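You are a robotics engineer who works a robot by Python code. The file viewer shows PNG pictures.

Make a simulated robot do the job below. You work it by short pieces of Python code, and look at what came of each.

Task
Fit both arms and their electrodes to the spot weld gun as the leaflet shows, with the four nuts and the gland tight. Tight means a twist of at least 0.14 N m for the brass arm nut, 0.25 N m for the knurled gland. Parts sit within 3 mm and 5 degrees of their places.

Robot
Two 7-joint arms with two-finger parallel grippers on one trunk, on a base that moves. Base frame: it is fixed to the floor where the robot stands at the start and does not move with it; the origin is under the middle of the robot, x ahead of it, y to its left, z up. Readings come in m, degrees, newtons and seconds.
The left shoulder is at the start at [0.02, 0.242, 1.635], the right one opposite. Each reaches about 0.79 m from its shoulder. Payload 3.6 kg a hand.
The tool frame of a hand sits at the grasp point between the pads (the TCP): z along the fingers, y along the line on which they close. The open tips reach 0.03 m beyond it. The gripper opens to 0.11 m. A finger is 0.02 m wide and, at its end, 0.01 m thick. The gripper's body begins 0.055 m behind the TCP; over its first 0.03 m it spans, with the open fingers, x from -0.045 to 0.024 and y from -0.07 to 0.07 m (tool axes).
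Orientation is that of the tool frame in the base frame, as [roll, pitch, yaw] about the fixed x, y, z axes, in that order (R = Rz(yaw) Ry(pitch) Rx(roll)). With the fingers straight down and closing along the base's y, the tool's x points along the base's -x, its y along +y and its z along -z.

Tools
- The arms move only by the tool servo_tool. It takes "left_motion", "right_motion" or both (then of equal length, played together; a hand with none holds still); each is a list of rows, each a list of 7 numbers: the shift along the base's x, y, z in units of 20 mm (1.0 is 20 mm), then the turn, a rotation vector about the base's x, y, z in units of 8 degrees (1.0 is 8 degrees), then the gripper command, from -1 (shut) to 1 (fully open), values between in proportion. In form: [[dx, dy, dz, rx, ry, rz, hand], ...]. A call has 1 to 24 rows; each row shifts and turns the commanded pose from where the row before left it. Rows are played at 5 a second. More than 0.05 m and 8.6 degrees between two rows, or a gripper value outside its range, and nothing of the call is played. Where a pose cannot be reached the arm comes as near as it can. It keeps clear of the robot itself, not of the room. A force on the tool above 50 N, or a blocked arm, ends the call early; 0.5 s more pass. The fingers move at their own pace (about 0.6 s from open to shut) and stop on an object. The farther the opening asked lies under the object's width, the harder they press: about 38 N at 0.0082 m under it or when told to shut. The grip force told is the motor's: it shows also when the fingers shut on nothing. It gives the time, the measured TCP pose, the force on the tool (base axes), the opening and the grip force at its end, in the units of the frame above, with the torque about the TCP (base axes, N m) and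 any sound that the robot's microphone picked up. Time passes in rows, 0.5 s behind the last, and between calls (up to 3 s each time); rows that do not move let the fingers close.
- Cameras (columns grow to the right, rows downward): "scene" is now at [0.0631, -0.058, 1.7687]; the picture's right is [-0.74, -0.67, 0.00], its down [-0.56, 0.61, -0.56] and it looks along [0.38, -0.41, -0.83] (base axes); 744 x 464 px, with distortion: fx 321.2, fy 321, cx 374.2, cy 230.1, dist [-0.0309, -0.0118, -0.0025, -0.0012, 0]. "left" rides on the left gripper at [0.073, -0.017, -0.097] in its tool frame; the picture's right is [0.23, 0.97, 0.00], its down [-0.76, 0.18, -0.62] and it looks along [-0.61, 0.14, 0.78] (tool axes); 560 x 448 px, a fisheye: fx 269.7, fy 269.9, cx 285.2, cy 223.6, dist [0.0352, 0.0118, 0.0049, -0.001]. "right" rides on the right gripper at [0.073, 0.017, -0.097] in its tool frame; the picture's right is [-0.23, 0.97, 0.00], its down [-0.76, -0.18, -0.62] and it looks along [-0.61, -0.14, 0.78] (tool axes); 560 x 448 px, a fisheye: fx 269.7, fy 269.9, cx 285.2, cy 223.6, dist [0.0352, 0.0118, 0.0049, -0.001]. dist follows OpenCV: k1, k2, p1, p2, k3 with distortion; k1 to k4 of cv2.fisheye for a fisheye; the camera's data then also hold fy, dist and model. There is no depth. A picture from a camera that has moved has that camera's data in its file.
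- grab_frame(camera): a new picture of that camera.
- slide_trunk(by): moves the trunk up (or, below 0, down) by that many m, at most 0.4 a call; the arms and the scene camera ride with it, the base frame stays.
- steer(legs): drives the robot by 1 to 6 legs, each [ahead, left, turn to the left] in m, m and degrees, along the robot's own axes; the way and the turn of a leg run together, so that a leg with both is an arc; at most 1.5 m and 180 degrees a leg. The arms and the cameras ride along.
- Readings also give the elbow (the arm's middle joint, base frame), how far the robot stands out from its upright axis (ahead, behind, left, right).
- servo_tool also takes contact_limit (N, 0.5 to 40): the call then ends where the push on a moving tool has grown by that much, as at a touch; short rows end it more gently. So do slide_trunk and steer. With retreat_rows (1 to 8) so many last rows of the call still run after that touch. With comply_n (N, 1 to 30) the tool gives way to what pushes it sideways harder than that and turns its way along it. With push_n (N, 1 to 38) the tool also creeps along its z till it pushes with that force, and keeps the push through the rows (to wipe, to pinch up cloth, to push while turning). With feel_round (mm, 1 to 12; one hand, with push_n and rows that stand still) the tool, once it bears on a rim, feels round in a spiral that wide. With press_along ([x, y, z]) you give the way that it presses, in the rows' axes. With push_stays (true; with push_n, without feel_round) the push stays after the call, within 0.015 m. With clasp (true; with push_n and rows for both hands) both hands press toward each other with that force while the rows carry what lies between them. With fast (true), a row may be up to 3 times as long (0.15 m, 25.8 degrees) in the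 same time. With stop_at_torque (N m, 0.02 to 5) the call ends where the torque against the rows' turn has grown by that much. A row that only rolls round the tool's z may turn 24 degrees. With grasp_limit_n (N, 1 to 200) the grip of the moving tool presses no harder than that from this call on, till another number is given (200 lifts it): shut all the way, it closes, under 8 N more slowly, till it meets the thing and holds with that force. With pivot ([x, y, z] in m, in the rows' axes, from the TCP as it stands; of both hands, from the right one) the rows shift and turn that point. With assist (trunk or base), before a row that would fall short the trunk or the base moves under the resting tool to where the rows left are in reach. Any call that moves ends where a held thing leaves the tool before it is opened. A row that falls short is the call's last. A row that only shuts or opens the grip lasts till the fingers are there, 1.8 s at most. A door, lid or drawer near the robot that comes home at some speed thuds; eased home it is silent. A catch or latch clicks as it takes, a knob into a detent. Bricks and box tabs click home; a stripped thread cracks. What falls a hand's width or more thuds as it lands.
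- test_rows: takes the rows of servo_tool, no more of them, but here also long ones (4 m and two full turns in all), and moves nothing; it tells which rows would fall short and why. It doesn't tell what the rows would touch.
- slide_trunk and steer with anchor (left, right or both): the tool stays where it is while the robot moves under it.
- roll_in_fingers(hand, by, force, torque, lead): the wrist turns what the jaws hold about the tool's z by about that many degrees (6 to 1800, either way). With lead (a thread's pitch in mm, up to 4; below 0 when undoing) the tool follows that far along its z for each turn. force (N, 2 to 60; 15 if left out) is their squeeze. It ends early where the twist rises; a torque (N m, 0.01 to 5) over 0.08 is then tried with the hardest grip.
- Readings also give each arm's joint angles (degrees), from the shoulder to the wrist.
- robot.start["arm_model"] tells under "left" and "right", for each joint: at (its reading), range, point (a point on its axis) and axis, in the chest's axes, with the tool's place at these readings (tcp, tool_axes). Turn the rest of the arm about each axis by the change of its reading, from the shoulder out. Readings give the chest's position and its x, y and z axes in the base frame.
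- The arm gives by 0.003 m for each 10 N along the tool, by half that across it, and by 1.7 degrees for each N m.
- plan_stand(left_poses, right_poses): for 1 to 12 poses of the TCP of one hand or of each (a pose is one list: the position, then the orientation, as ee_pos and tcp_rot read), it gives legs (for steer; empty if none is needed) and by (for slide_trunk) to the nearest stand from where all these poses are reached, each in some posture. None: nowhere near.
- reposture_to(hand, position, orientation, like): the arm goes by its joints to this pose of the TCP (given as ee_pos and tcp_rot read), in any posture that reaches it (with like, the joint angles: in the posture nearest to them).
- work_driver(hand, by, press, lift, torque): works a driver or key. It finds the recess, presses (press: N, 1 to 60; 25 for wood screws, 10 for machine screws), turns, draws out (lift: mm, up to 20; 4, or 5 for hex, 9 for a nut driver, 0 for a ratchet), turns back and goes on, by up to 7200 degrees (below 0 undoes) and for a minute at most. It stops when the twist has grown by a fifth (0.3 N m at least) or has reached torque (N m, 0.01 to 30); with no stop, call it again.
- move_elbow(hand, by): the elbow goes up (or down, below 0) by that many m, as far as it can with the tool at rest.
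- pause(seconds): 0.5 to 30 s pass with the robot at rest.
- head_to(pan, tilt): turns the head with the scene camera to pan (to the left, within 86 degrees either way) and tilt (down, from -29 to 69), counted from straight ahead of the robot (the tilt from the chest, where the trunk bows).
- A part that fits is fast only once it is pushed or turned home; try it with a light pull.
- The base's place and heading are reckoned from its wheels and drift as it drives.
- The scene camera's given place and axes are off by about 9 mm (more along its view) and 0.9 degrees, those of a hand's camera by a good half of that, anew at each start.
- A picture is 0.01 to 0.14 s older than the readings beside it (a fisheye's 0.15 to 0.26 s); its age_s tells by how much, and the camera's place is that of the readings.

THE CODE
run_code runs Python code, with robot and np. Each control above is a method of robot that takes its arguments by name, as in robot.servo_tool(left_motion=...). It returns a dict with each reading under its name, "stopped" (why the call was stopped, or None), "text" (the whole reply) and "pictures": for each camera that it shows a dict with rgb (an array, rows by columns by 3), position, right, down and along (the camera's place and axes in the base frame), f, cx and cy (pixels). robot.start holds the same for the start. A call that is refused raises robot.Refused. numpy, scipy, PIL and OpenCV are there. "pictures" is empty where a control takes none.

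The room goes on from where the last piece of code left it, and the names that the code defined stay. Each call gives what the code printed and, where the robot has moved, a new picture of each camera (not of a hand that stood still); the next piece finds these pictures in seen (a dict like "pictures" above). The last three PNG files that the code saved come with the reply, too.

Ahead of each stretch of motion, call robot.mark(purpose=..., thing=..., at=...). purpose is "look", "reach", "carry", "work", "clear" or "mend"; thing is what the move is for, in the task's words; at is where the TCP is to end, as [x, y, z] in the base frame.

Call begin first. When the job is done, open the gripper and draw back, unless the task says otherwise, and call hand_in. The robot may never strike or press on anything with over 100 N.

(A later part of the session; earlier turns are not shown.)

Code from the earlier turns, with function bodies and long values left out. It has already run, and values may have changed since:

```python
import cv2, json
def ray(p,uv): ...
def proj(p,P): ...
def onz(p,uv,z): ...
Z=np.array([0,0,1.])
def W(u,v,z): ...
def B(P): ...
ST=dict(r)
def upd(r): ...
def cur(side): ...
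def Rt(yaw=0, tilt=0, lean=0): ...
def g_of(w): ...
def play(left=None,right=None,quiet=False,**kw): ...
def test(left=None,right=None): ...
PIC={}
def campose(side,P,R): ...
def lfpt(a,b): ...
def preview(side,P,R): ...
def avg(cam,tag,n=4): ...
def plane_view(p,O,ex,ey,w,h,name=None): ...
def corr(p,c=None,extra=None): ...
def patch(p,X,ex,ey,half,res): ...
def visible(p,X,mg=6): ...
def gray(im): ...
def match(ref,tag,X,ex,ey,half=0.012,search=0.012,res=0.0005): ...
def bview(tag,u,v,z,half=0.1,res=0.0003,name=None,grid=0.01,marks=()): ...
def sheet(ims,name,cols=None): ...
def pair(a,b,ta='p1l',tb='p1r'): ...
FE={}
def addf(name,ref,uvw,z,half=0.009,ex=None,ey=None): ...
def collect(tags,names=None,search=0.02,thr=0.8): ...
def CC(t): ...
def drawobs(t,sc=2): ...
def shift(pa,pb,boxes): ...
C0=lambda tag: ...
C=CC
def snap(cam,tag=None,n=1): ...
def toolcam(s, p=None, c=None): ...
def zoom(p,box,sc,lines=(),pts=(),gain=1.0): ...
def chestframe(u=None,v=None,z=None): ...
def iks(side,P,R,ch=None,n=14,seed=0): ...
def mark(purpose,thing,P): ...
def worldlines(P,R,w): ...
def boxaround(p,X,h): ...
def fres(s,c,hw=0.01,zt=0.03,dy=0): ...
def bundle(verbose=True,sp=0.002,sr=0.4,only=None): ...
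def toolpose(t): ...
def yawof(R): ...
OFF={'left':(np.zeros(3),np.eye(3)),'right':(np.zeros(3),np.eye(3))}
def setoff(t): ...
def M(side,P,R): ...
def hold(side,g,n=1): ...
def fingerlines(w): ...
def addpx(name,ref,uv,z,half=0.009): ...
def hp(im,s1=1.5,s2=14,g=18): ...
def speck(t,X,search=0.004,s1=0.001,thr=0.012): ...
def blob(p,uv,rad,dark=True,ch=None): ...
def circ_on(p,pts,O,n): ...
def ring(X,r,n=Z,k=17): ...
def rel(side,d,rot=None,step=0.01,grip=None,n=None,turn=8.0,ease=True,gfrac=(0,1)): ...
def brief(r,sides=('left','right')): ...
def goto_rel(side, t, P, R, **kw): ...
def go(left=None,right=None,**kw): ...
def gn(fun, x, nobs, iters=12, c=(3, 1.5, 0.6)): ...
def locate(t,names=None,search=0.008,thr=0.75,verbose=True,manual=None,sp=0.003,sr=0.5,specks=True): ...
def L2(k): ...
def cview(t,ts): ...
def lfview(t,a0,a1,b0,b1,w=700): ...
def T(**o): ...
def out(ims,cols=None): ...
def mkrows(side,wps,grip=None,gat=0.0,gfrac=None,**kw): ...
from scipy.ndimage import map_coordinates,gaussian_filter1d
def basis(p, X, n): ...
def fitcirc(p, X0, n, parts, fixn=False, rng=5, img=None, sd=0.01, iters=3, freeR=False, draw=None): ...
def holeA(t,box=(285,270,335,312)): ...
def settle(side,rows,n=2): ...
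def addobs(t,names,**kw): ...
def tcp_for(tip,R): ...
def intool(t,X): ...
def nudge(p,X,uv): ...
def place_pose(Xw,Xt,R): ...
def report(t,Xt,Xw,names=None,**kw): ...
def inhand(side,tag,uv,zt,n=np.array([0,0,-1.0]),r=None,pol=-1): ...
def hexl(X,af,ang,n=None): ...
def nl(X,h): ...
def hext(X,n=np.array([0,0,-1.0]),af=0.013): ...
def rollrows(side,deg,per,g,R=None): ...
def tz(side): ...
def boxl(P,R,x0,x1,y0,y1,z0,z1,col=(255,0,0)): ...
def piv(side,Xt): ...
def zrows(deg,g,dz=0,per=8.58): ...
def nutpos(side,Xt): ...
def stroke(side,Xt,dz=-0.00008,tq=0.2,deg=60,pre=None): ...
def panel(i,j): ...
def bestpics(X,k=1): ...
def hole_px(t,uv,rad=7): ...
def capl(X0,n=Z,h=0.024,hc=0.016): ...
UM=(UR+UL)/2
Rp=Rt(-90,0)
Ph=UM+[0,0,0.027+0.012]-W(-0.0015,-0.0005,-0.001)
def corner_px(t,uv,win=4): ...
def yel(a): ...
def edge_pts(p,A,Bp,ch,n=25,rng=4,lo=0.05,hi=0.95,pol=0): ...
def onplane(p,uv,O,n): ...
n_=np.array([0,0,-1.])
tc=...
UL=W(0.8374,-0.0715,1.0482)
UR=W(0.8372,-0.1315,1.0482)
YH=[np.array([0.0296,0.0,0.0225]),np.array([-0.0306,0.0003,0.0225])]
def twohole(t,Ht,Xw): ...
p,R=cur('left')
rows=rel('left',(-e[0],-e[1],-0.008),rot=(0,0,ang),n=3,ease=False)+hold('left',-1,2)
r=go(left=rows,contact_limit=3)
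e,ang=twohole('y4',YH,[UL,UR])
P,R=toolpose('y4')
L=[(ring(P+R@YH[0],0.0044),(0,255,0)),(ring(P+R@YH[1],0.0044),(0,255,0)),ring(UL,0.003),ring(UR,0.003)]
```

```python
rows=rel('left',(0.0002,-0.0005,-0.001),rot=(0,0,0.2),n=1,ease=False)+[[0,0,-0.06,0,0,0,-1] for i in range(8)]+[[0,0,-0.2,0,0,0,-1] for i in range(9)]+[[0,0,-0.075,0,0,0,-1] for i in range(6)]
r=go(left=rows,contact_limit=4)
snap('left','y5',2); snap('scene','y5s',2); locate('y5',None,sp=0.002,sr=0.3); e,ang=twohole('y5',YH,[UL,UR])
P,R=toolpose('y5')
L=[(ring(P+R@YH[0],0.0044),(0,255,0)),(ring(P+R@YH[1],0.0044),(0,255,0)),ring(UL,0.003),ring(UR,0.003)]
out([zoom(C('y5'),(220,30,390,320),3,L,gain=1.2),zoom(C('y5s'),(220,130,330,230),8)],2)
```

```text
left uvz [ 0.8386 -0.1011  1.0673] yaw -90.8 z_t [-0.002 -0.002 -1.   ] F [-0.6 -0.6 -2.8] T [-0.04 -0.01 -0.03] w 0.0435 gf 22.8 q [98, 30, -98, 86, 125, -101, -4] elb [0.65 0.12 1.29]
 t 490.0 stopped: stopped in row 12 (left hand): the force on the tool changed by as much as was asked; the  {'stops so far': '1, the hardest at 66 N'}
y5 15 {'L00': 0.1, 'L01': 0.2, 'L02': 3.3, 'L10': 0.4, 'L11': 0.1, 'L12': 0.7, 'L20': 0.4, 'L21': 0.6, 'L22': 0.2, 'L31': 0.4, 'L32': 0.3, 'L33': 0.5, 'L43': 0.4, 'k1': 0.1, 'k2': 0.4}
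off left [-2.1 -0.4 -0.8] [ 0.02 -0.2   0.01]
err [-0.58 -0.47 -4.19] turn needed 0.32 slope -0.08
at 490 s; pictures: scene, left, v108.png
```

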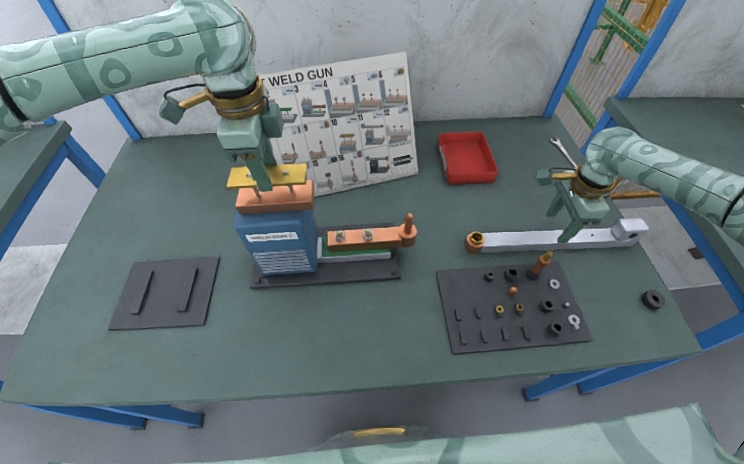

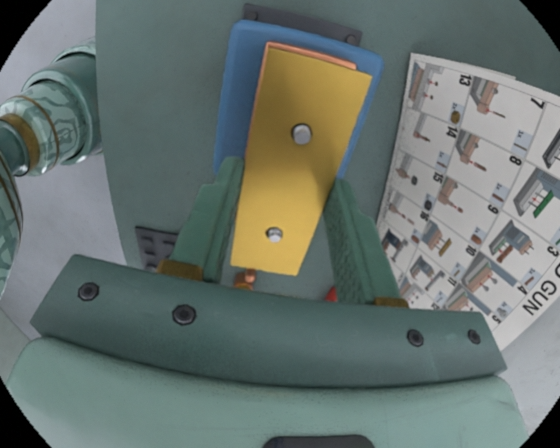

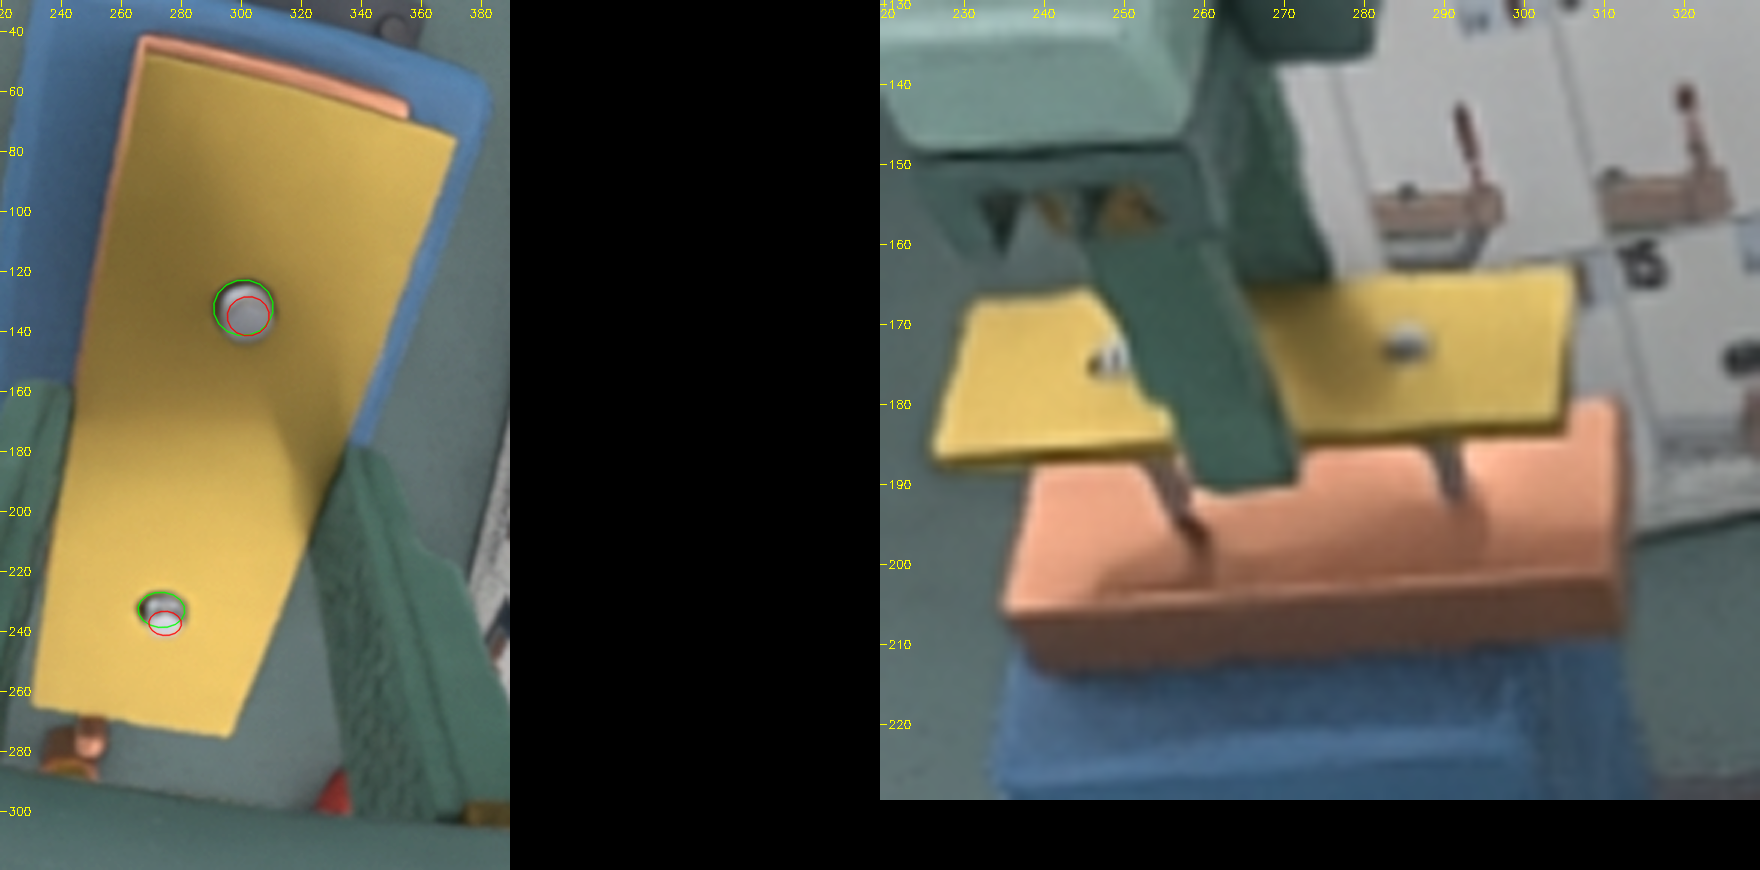

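```python
rows=rel('left',(0.0002,0.0002,-0.002),n=1,ease=False)+[[0,0,-0.15,0,0,0,-1] for i in range(10)]+[[0,0,-0.075,0,0,0,-1] for i in range(8)]
r=go(left=rows,contact_limit=6)
snap('left','y6',2); snap('scene','y6s',2); locate('y6',None,sp=0.002,sr=0.3); e,ang=twohole('y6',YH,[UL,UR])
P,R=toolpose('y6')
L=[(ring(P+R@YH[0],0.0044),(0,255,0)),(ring(P+R@YH[1],0.0044),(0,255,0)),ring(UL,0.003),ring(UR,0.003)]
out([zoom(C('y6'),(220,30,390,320),3,L,gain=1.2),zoom(C('y6s'),(220,130,330,230),8)],2)
```

```text
left uvz [ 0.8392 -0.1022  1.0515] yaw -90.7 z_t [-0.002 -0.003 -1.   ] F [ 0.1 -3.5 -3.5] T [-0.05  0.03  0.  ] w 0.0435 gf 22.3 q [96, 30, -98, 86, 123, -100, -4] elb [0.65 0.12 1.28]
 t 492.0 stopped: stopped in row 8 (left hand): the force on the tool changed by as much as was asked; the c {'stops so far': '1, the hardest at 66 N'}
y6 14 {'L00': 0.1, 'L01': 0.2, 'L10': 0.4, 'L11': 0.1, 'L12': 0.8, 'L20': 0.5, 'L21': 0.6, 'L22': 0.2, 'L31': 0.4, 'L32': 0.3, 'L33': 0.5, 'L43': 0.5, 'k2': 0.6, 'k3': 0.5}
off left [-1.7  0.5 -1.1] [ 0.1  -0.15 -0.04]
err [  0.32  -0.82 -20.29] turn needed 0.26 slope -0.1
at 492 s; pictures: scene, left, v109.png
```

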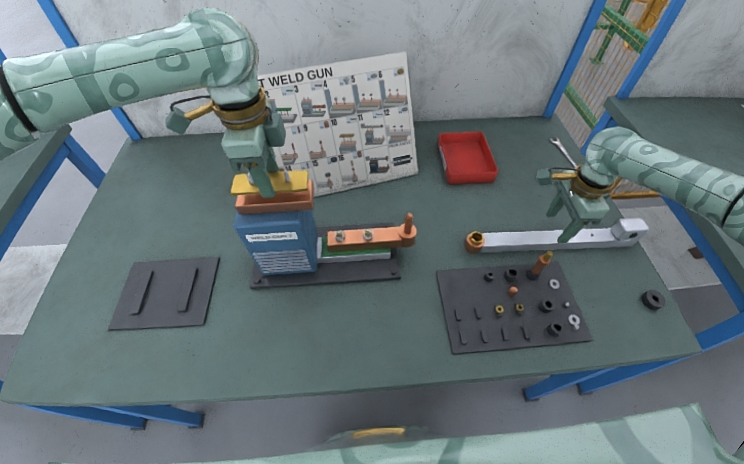

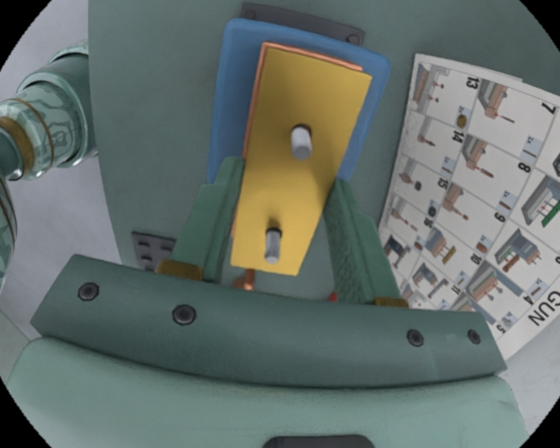

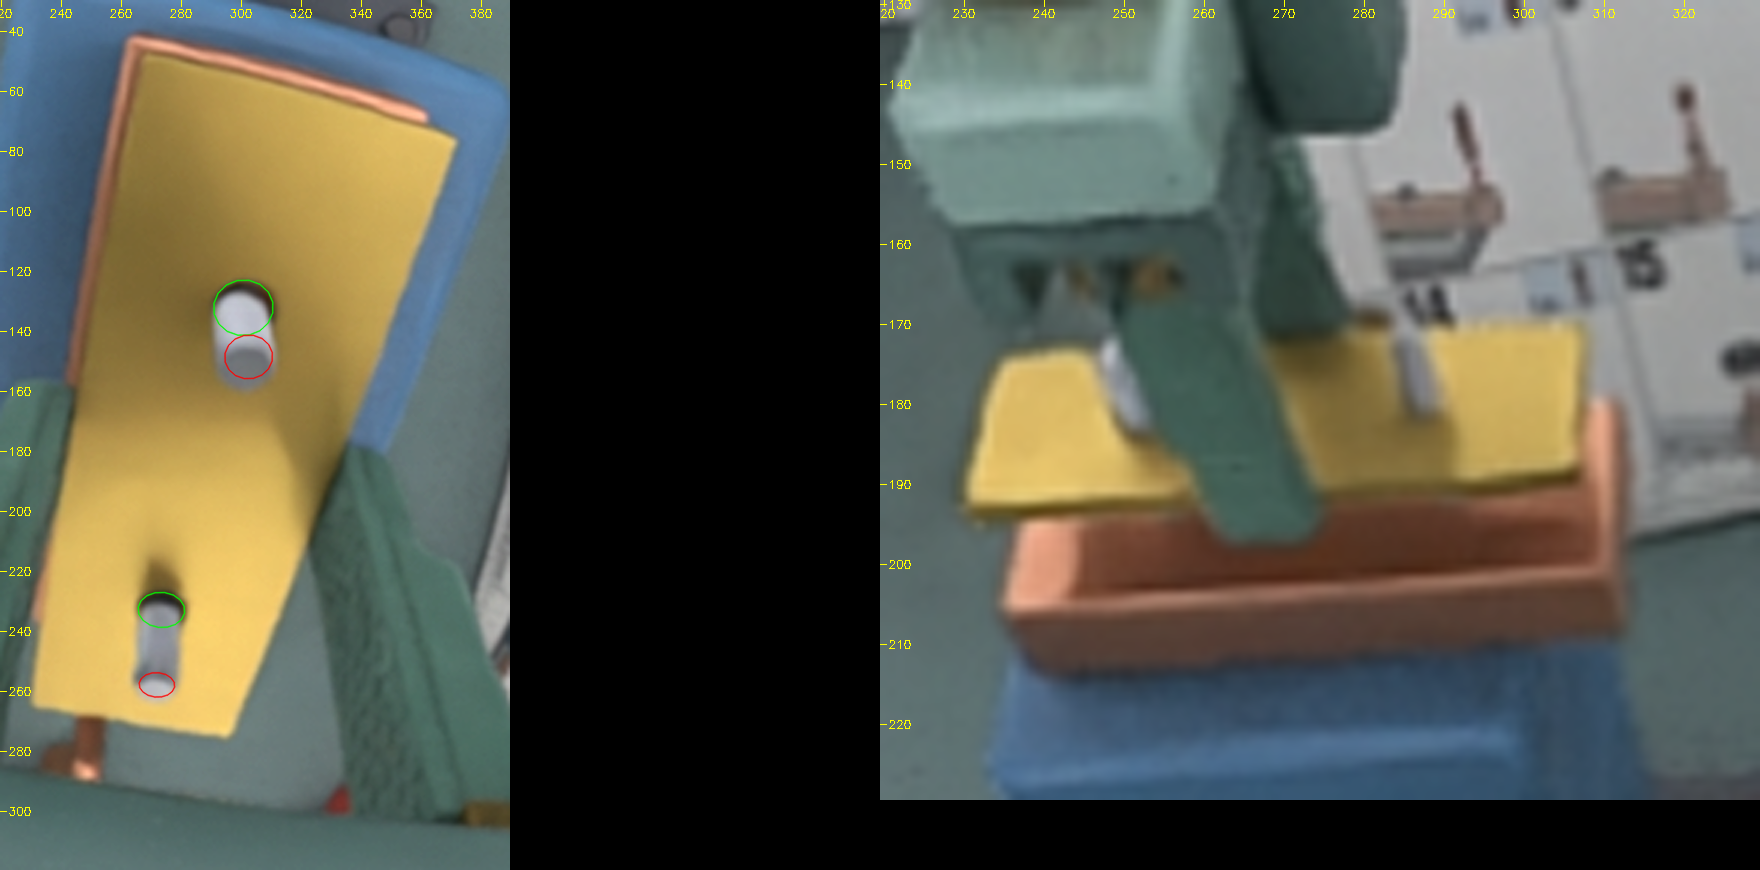

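```python
rows=rel('left',(0,-0.0008,-0.001),n=1,ease=False)+[[0,0,-0.15,0,0,0,-1] for i in range(5)]+[[0,0,-0.075,0,0,0,-1] for i in range(8)]
r=go(left=rows,contact_limit=7)
snap('left','y7',2); snap('scene','y7s',2); locate('y7',None,sp=0.002,sr=0.3); e,ang=twohole('y7',YH,[UL,UR])
P,R=toolpose('y7')
L=[(ring(P+R@YH[0],0.0044),(0,255,0)),(ring(P+R@YH[1],0.0044),(0,255,0)),ring(UL,0.003),ring(UR,0.003)]
out([zoom(C('y7'),(220,30,390,320),3,L,gain=1.2),zoom(C('y7s'),(220,130,330,230),8)],2)
```

```text
left uvz [ 0.8387 -0.1021  1.0293] yaw -90.7 z_t [-0.002 -0.002 -1.   ] F [-0.3 -0.3 -0.7] T [ 0.01 -0.07 -0.02] w 0.0435 gf 22.9 q [94, 29, -98, 85, 120, -98, -5] elb [0.65 0.12 1.26]
 t 495.2 stopped: stopped in row 13 (left hand): the force on the tool changed by as much as was asked; the  {'stops so far': '1, the hardest at 66 N'}
y7 12 {'L00': 0.1, 'L01': 0.3, 'L10': 0.2, 'L11': 0.2, 'L12': 1.0, 'L20': 0.5, 'L21': 0.6, 'L22': 0.1, 'L31': 0.6, 'L32': 0.3, 'L33': 0.4, 'L43': 0.2}
off left [-1.2  0.6 -0.5] [ 0.13 -0.28 -0.09]
err [  0.38  -0.51 -41.92] turn needed 0.32 slope 0.03
at 495 s; pictures: scene, left, v110.png
```

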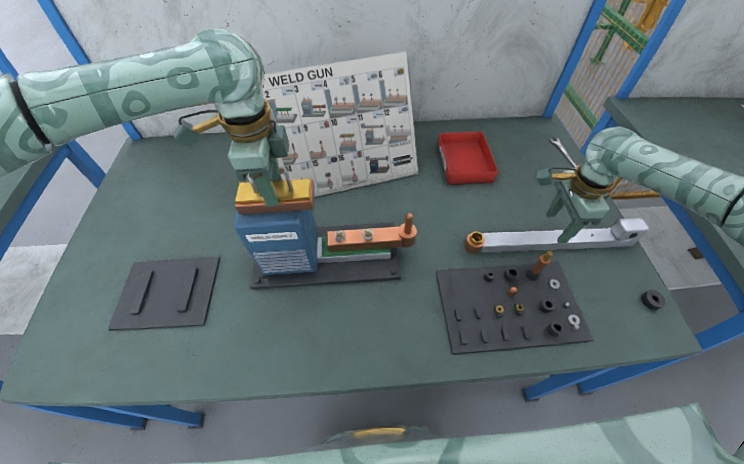

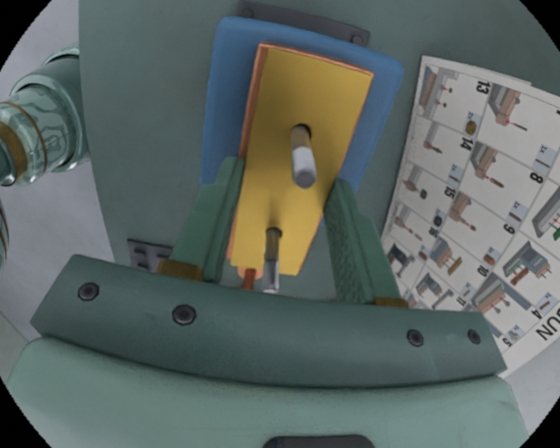

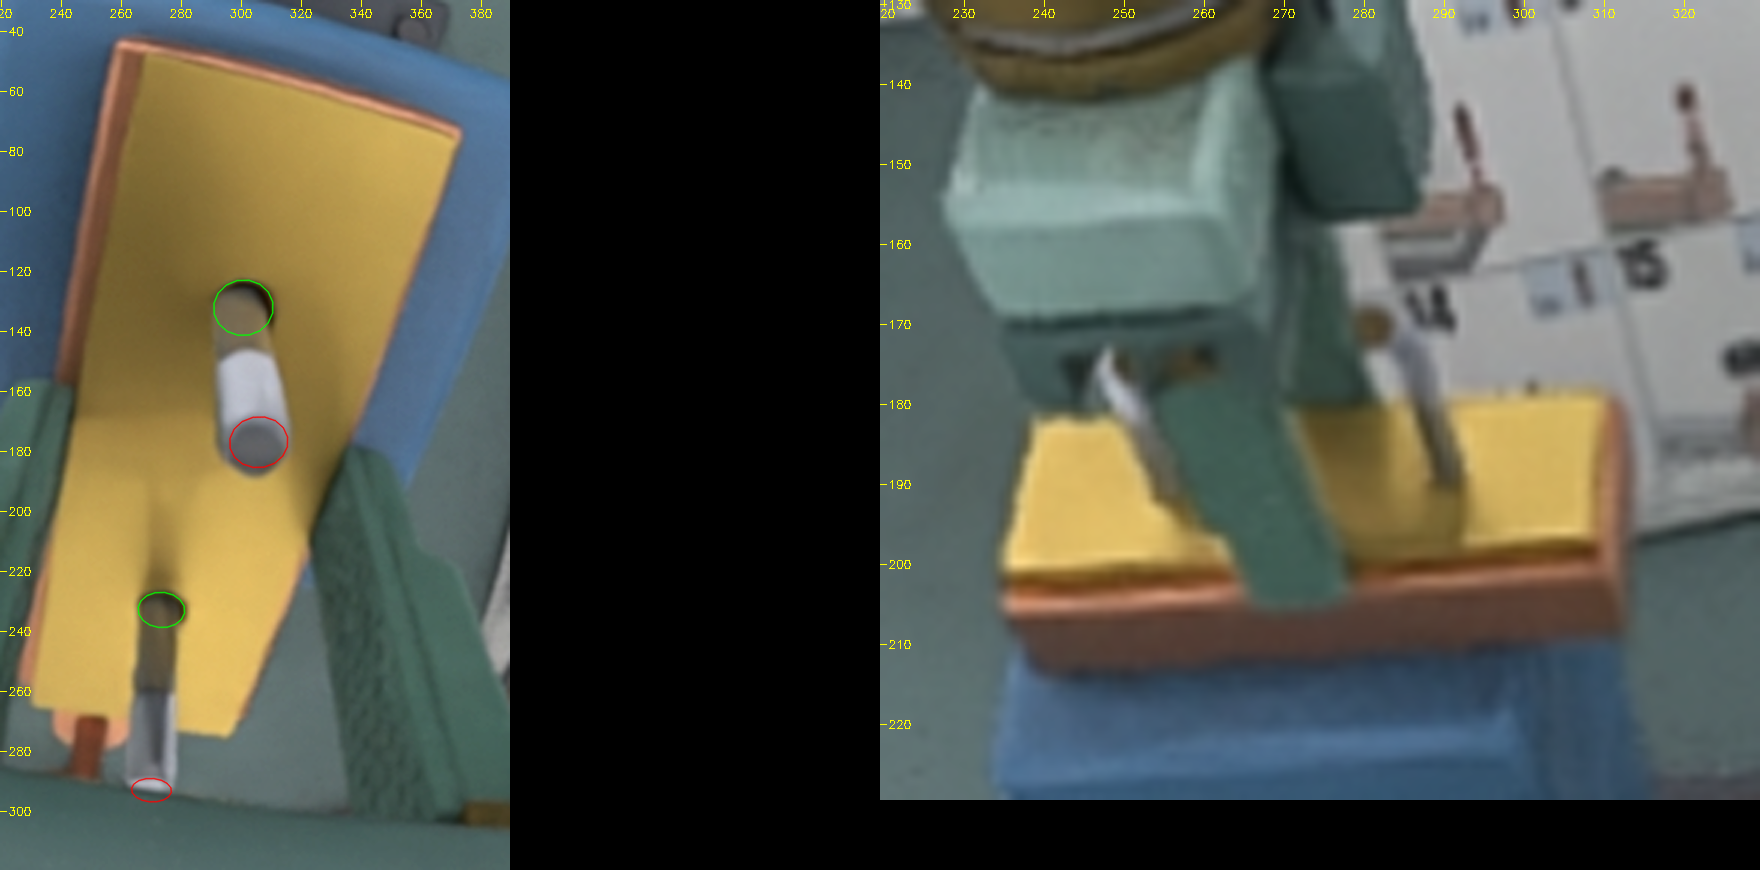

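```python
OFF['right']=(W(-0.002,0,-0.001),np.eye(3))
c=C('u0'); locate('u0',['w3','w4','n3','n4','mat1'],sp=0.002,sr=0.3,manual={'w3':hole_px('u0',(140,166),7),'n4c':hole_px('u0',(28,82),6)})
c=C('u0')
h1=hole_px('u0',(298,217),10); h2=hole_px('u0',(312,272),8); print(h1,h2)
cs=C('u0s'); 
out([zoom(c,(190,0,370,320),3,[ring(W(0.8248,-0.7196,0.81),0.0045),ring(W(0.8228,-0.7803,0.81),0.0045)]),zoom(C('j3s'),(455,205,665,265),6),zoom(C('f0s'),(555,205,665,265),9)],2)
```

```text
u0 2 {'w3': 0.2, 'n4c': 0.2}
off right [-3.1 -0.5 -0.3] [ 0.13  0.14 -0.27]
[297.7905 216.5532] [311.4988 271.6014]
at 495 s; pictures: v111.png
```

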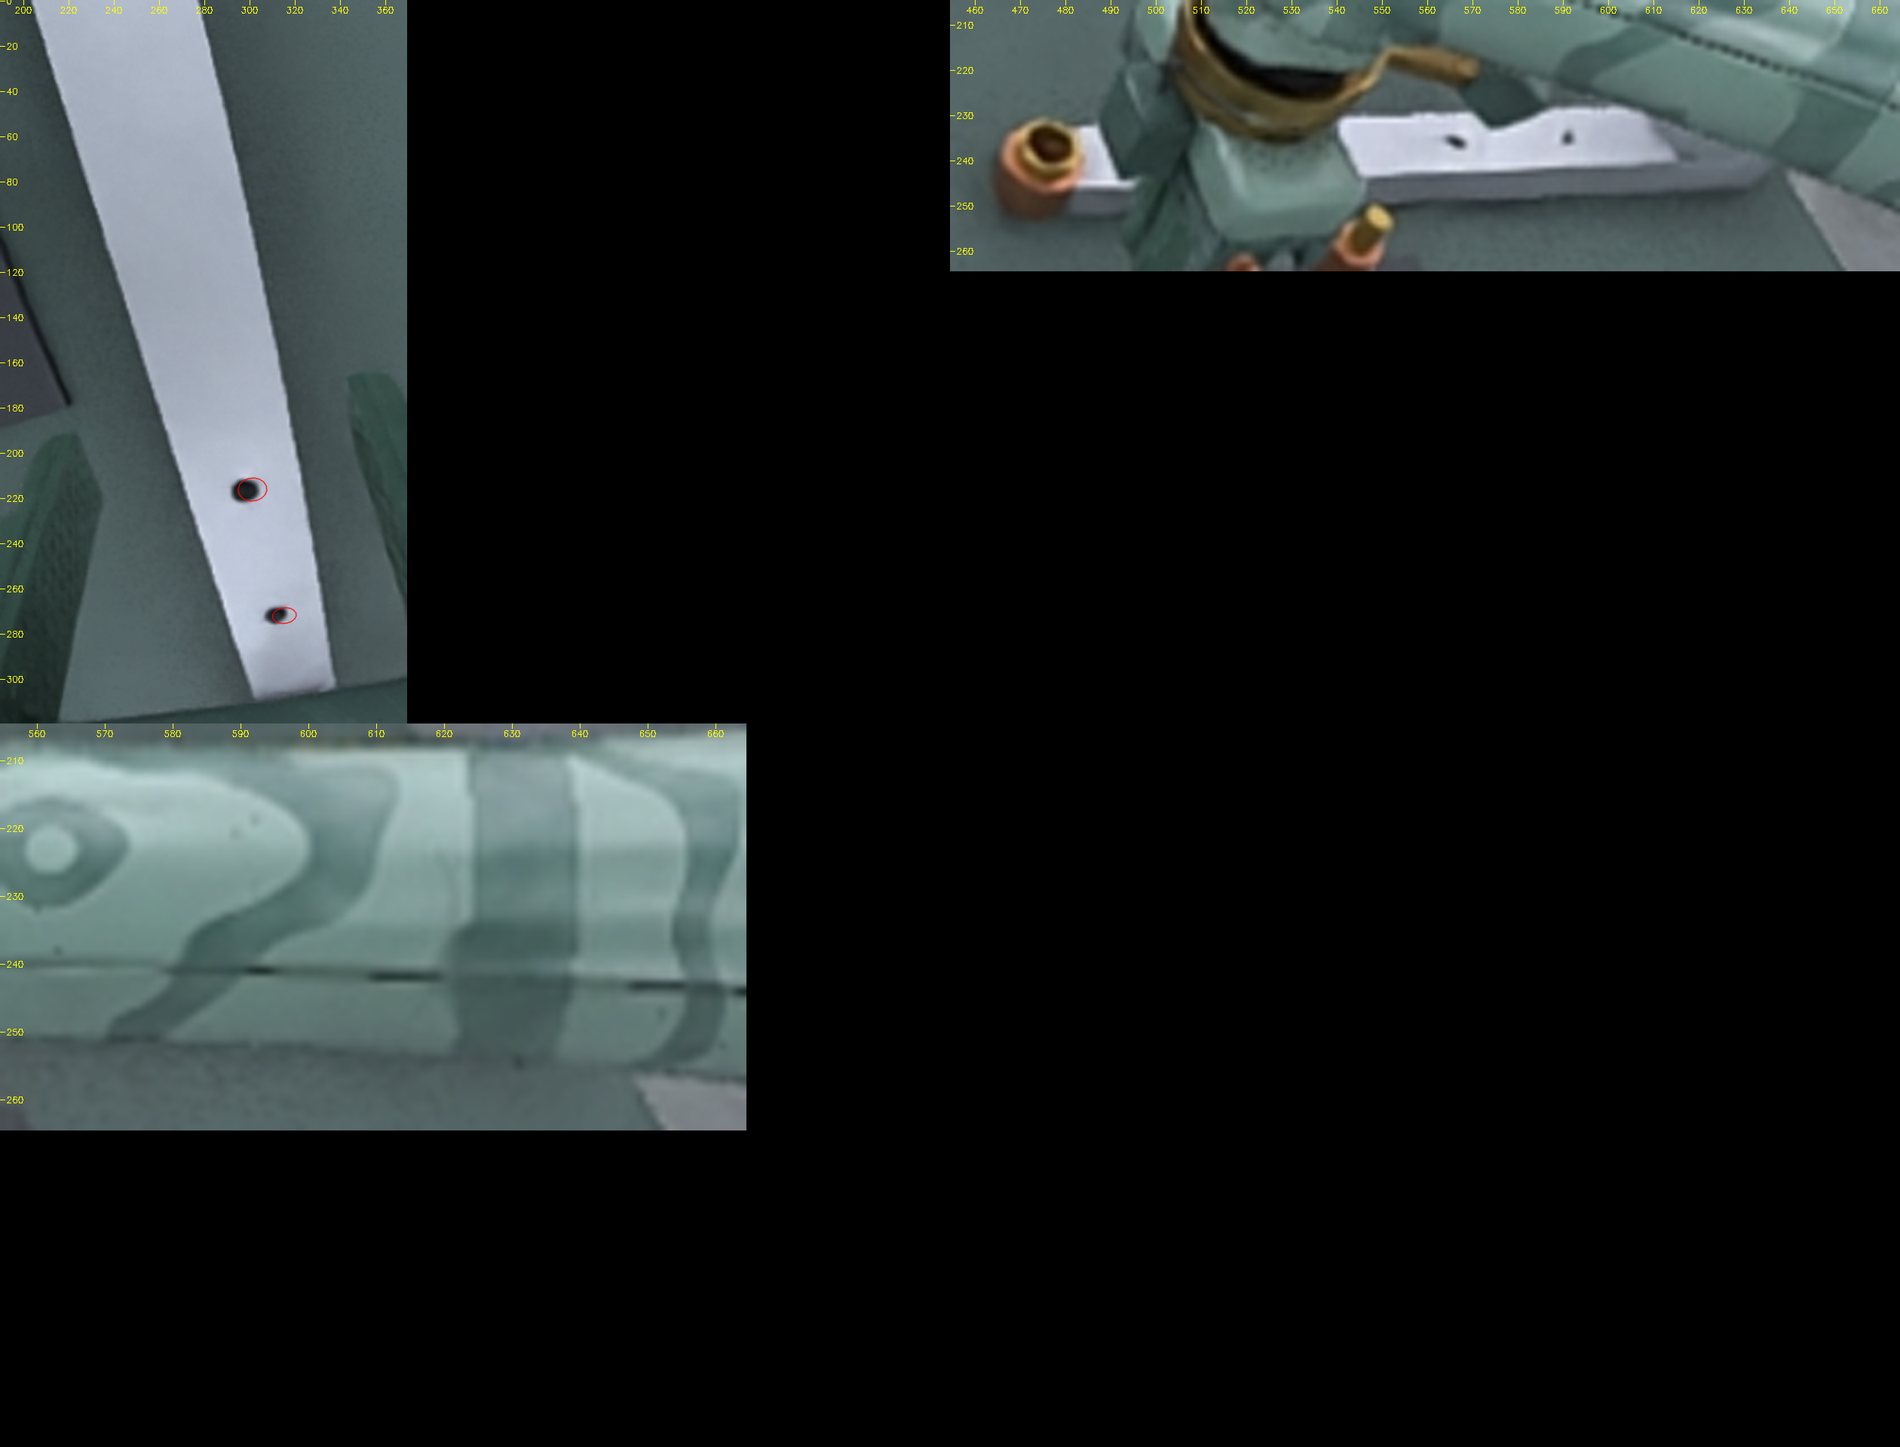

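```python
c=C('u0')
for z in (0.806,0.81,0.814):
    A,Bq=onz(c,h1,z),onz(c,h2,z); print(z,B(A),B(Bq),np.linalg.norm(A-Bq))
z=0.81; A,Bq=onz(c,h1,z),onz(c,h2,z); ax=(A-Bq)/np.linalg.norm(A-Bq); nx=np.cross(Z,ax)
for s in (1,-1):
    E,st=edge_pts(c,Bq+s*0.0175*nx,A+0.13*ax+s*0.0175*nx,lambda a:a.mean(2),rng=6,n=30); X=B(onplane(c,E,A,Z).T).T if False else np.array([B(x) for x in onplane(c,E,A,Z)])
    f=np.polyfit(X[:,1]+0.72,X[:,0],1); print(s,f,np.degrees(f[0]),np.abs(np.polyval(f,X[:,1]+0.72)-X[:,0]).max())
def armlines(A,ax,w=0.0175,h=0.028,L1=0.195,L2=0.152,bl=0.046,bh=0.028):
    nx=np.cross(Z,ax); c=lambda s,t,z:A+s*ax+t*nx+z*Z; L=[]
    for t in (w,-w): L.append([c(L1,t,0),c(-L2+bl,t,0),c(-L2+bl,t,bh),c(-L2,t,bh),c(-L2,t,-h),c(L1,t,-h),c(L1,t,0)])
    L+=[ring(c(0.2143,0,0.002),0.02),ring(c(0.2143,0,-h-0.002),0.02),ring(c(0.2143,0,0.011),0.014),ring(A,0.0045),ring(c(-0.06,0,0),0.0045)]
    return L
out([zoom(C('e0s'),(455,205,665,265),8.5),zoom(C('e0s'),(455,205,665,265),8.5,armlines(A,ax)),zoom(C('j1'),(40,0,250,260),3,armlines(A,ax))],1)
```

```text
0.806 [ 0.8219 -0.7223  0.806 ] [ 0.8191 -0.7836  0.806 ] 0.06133471520653947
0.81 [ 0.8224 -0.7194  0.81  ] [ 0.8198 -0.7791  0.81  ] 0.05976661691399766
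0.814 [ 0.823  -0.7164  0.814 ] [ 0.8204 -0.7746  0.814 ] 0.058198518621455836
1 [0.0458 0.8043] 2.6261769729181723 0.0002749466614465623
-1 [0.044  0.8403] 2.5204068760172973 0.00029837174510471964
at 495 s; pictures: v112.png
```

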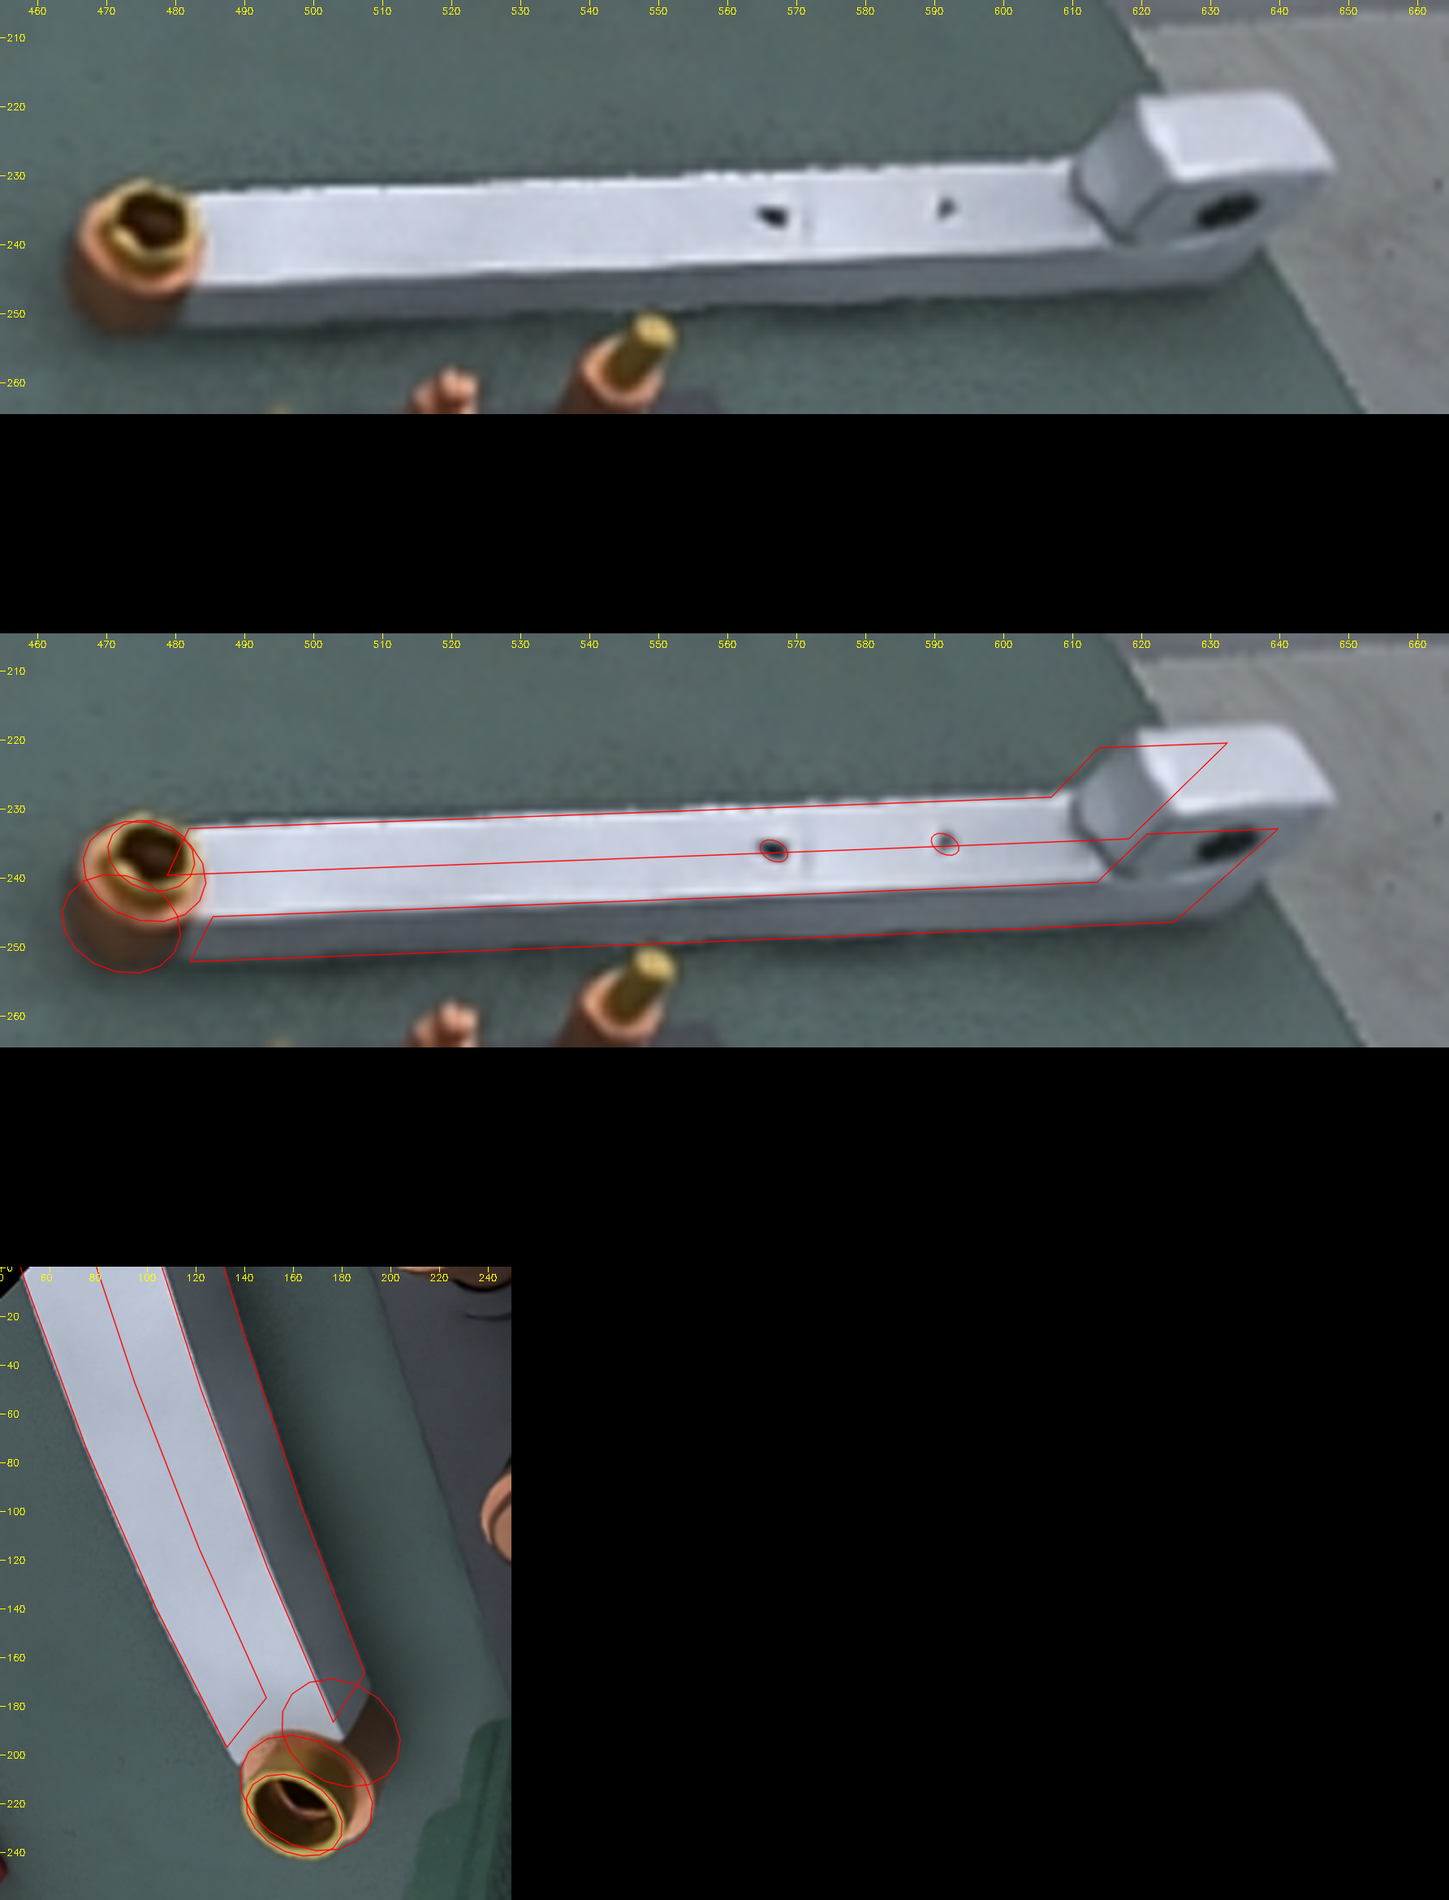

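```python
A=W(0.8223,-0.7197,0.8095); axU=W(np.sin(np.radians(2.57)),np.cos(np.radians(2.57)),0)
mark('clear','yellow shim',W(0.66,0.17,1.09))
play(left=hold('left',g_of(0.062),1),quiet=True)
p,R=cur('left')
ll=mkrows('left',[(p+[0,0,0.06],R),(W(0.80,-0.03,1.115),Rt(-80,0)),(W(0.68,0.15,1.10),Rt(-45,0))],step=0.035)
Ru=Rt(-92.57,0); Pg=A+0.014*axU+[0,0,0.0035]
rr=goto_rel('right','u0',Pg,Ru,step=0.008)
print(len(ll),len(rr))
mark('reach','upper arm',Pg)
r=go(left=ll,right=settle('right',rr))
snap('right','u1',2); snap('scene','u1s',2)
OFF['right']=(toolpose('u0')[0]-PIC['u0']['tcp'],toolpose('u0')[1]@PIC['u0']['Rt'].T)
locate('u1',['w3','w4','mat1'],sp=0.0012,sr=0.2)
out([zoom(C('u1'),(150,0,420,330),2.8,armlines(A,axU,w=0.018)),zoom(C('u1s'),(220,150,330,230),8)])
```

```text
12 10
left uvz [0.6791 0.1518 1.1011] yaw -45.2 z_t [ 0.005 -0.    -1.   ] F [-0.3  0.8  0.4] T [-0.    0.01  0.01] w 0.0617 gf 0.1 q [111, 84, -104, 120, 129, -111, 27] elb [0.43 0.3  1.28]
right uvz [ 0.8249 -0.7054  0.8127] yaw -92.0 z_t [ 0.005 -0.    -1.   ] F [-0.7  0.7  0.3] T [ 0.04 -0.02 -0.02] w 0.0597 gf 0.1 q [58, 46, -76, 51, 99, -75, 118] elb [ 0.57 -0.7   1.13]
 t 498.6 stopped:  {'stops so far': '1, the hardest at 66 N'}
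u1 1 {'w3': 0.1}
off right [-2.9  0.4 -1.8] [ 0.44  0.06 -0.32]
at 499 s; pictures: scene, right, left, v113.png
```

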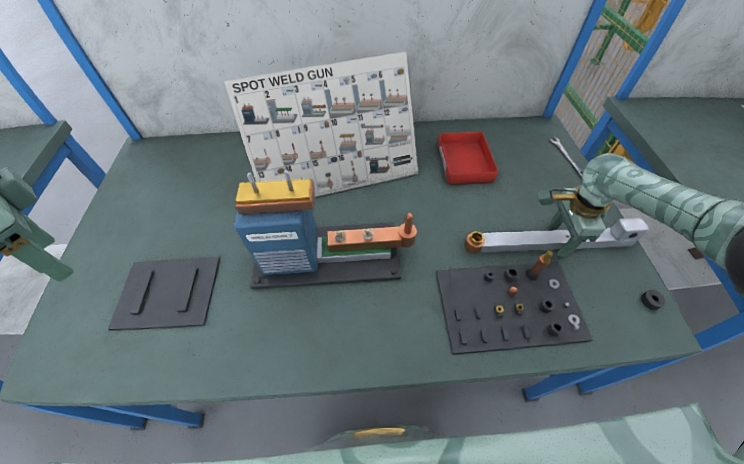

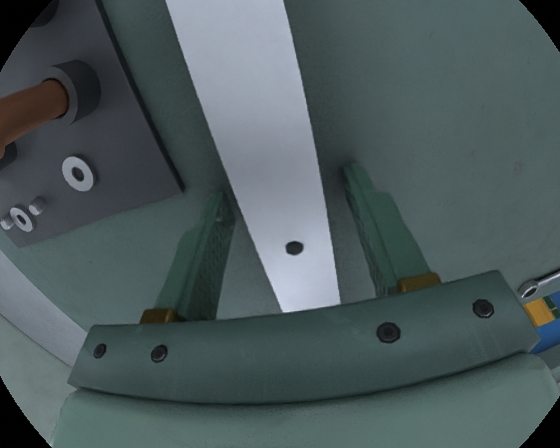

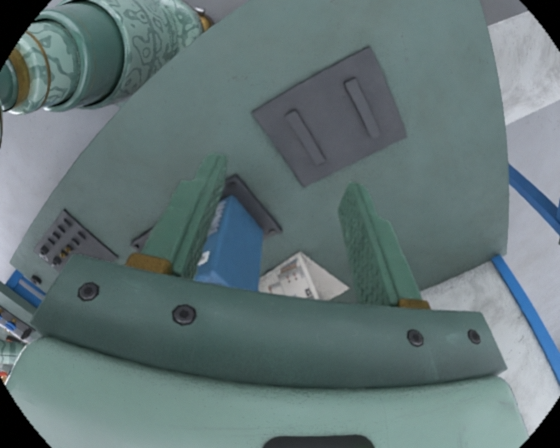

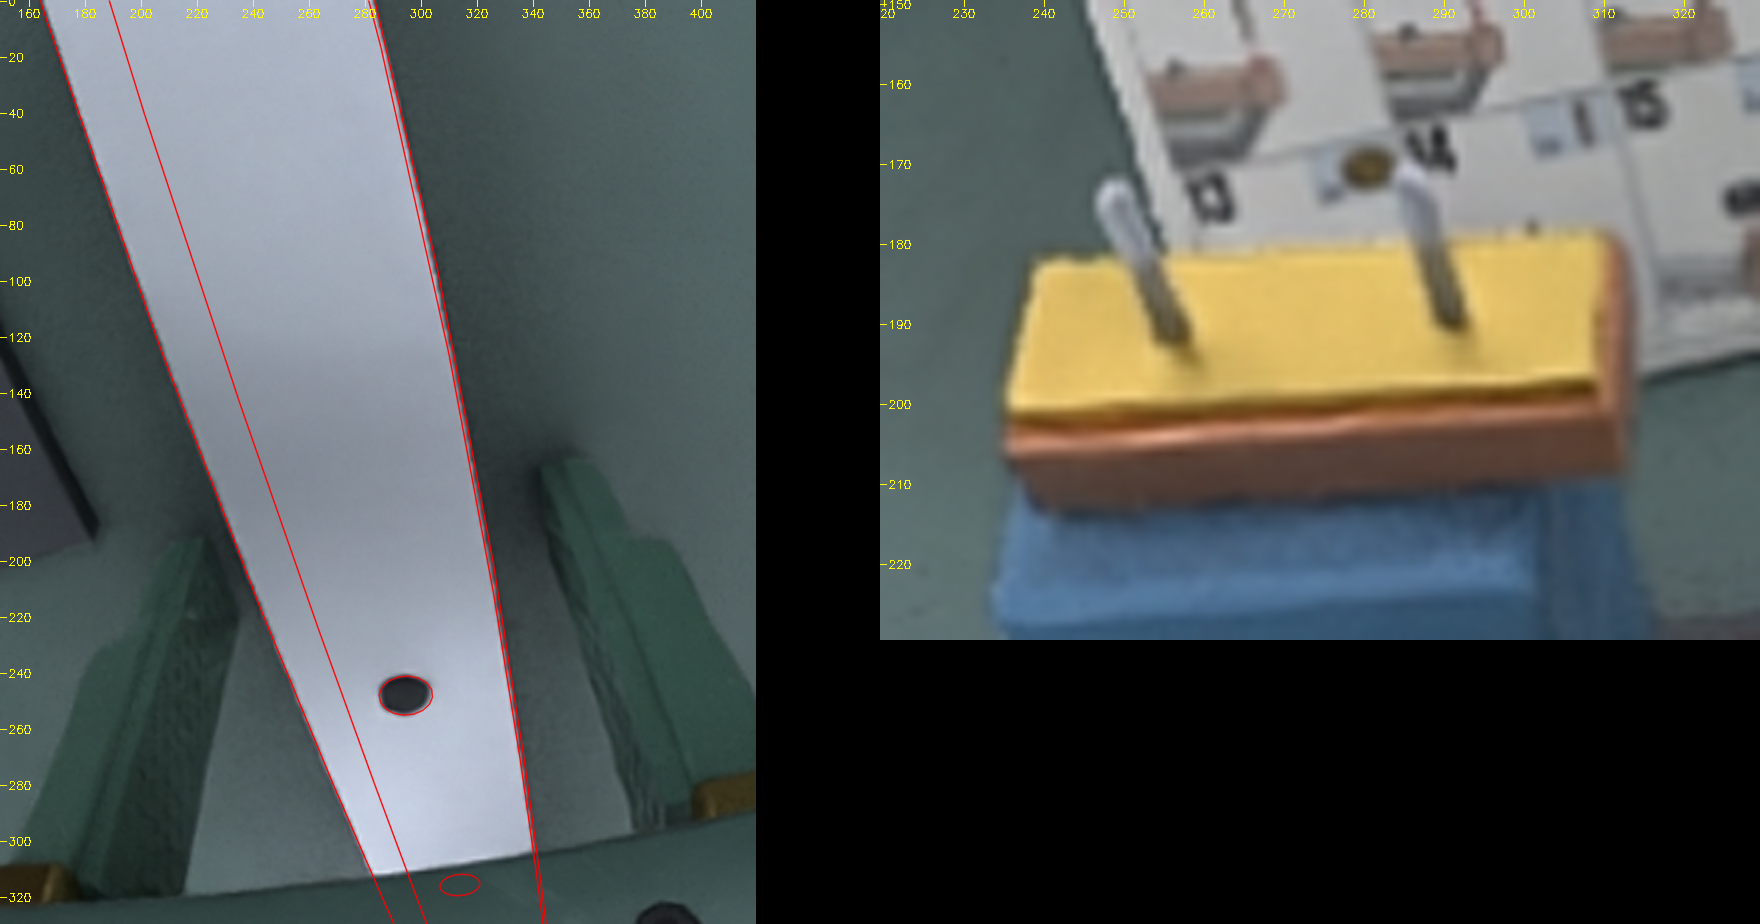

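```python
print(intool('u1',A))
r=play(right=hold('right',-1,1),grasp_limit_n=200)
snap('right','u2',2)
assert 0.032<ST['right_grip_width']<0.038
p,R=cur('right'); mark('carry','upper arm',p+[0,0,0.012])
r=play(right=rel('right',(0,0,0.012),step=0.003,ease=False)+hold('right',-1,3))
snap('right','u3',2); snap('scene','u3s',2)
out([zoom(C('u2'),(150,0,420,330),2.8),zoom(C('u3'),(150,0,420,330),2.8),zoom(C('u1s'),(455,195,665,265),4.4),zoom(C('u3s'),(455,195,665,265),4.4)],2)
```

```text
[-0.0147  0.0008  0.0013]
right uvz [ 0.8251 -0.7054  0.8131] yaw -92.4 z_t [ 0.003 -0.    -1.   ] F [ 1.4 -1.6  0.8] T [ 0.16  0.11 -0.01] w 0.0358 gf 37.7 q [58, 46, -76, 51, 99, -75, 118] elb [ 0.57 -0.7   1.13]
 t 499.5 stopped:  {'left_mean force': [0.04, -0.24, -0.19], 'right_mean force': [0.31, -0.44, 0.95], 'stops so far': '1, the hardest at 66 N'}
right uvz [ 0.8248 -0.7047  0.8235] yaw -92.3 z_t [-0.002  0.    -1.   ] F [ -0.2   1.  -15.8] T [0.23 0.   0.  ] w 0.0358 gf 38.1 q [58, 48, -76, 54, 100, -77, 120] elb [ 0.56 -0.71  1.14]
 t 501.5 stopped:  {'left_mean force': [0.23, -0.27, -0.2], 'right_mean force': [0.0, 0.38, -15.14], 'stops so far': '1, the hardest at 66 N'}
at 501 s; pictures: scene, right, v114.png
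```

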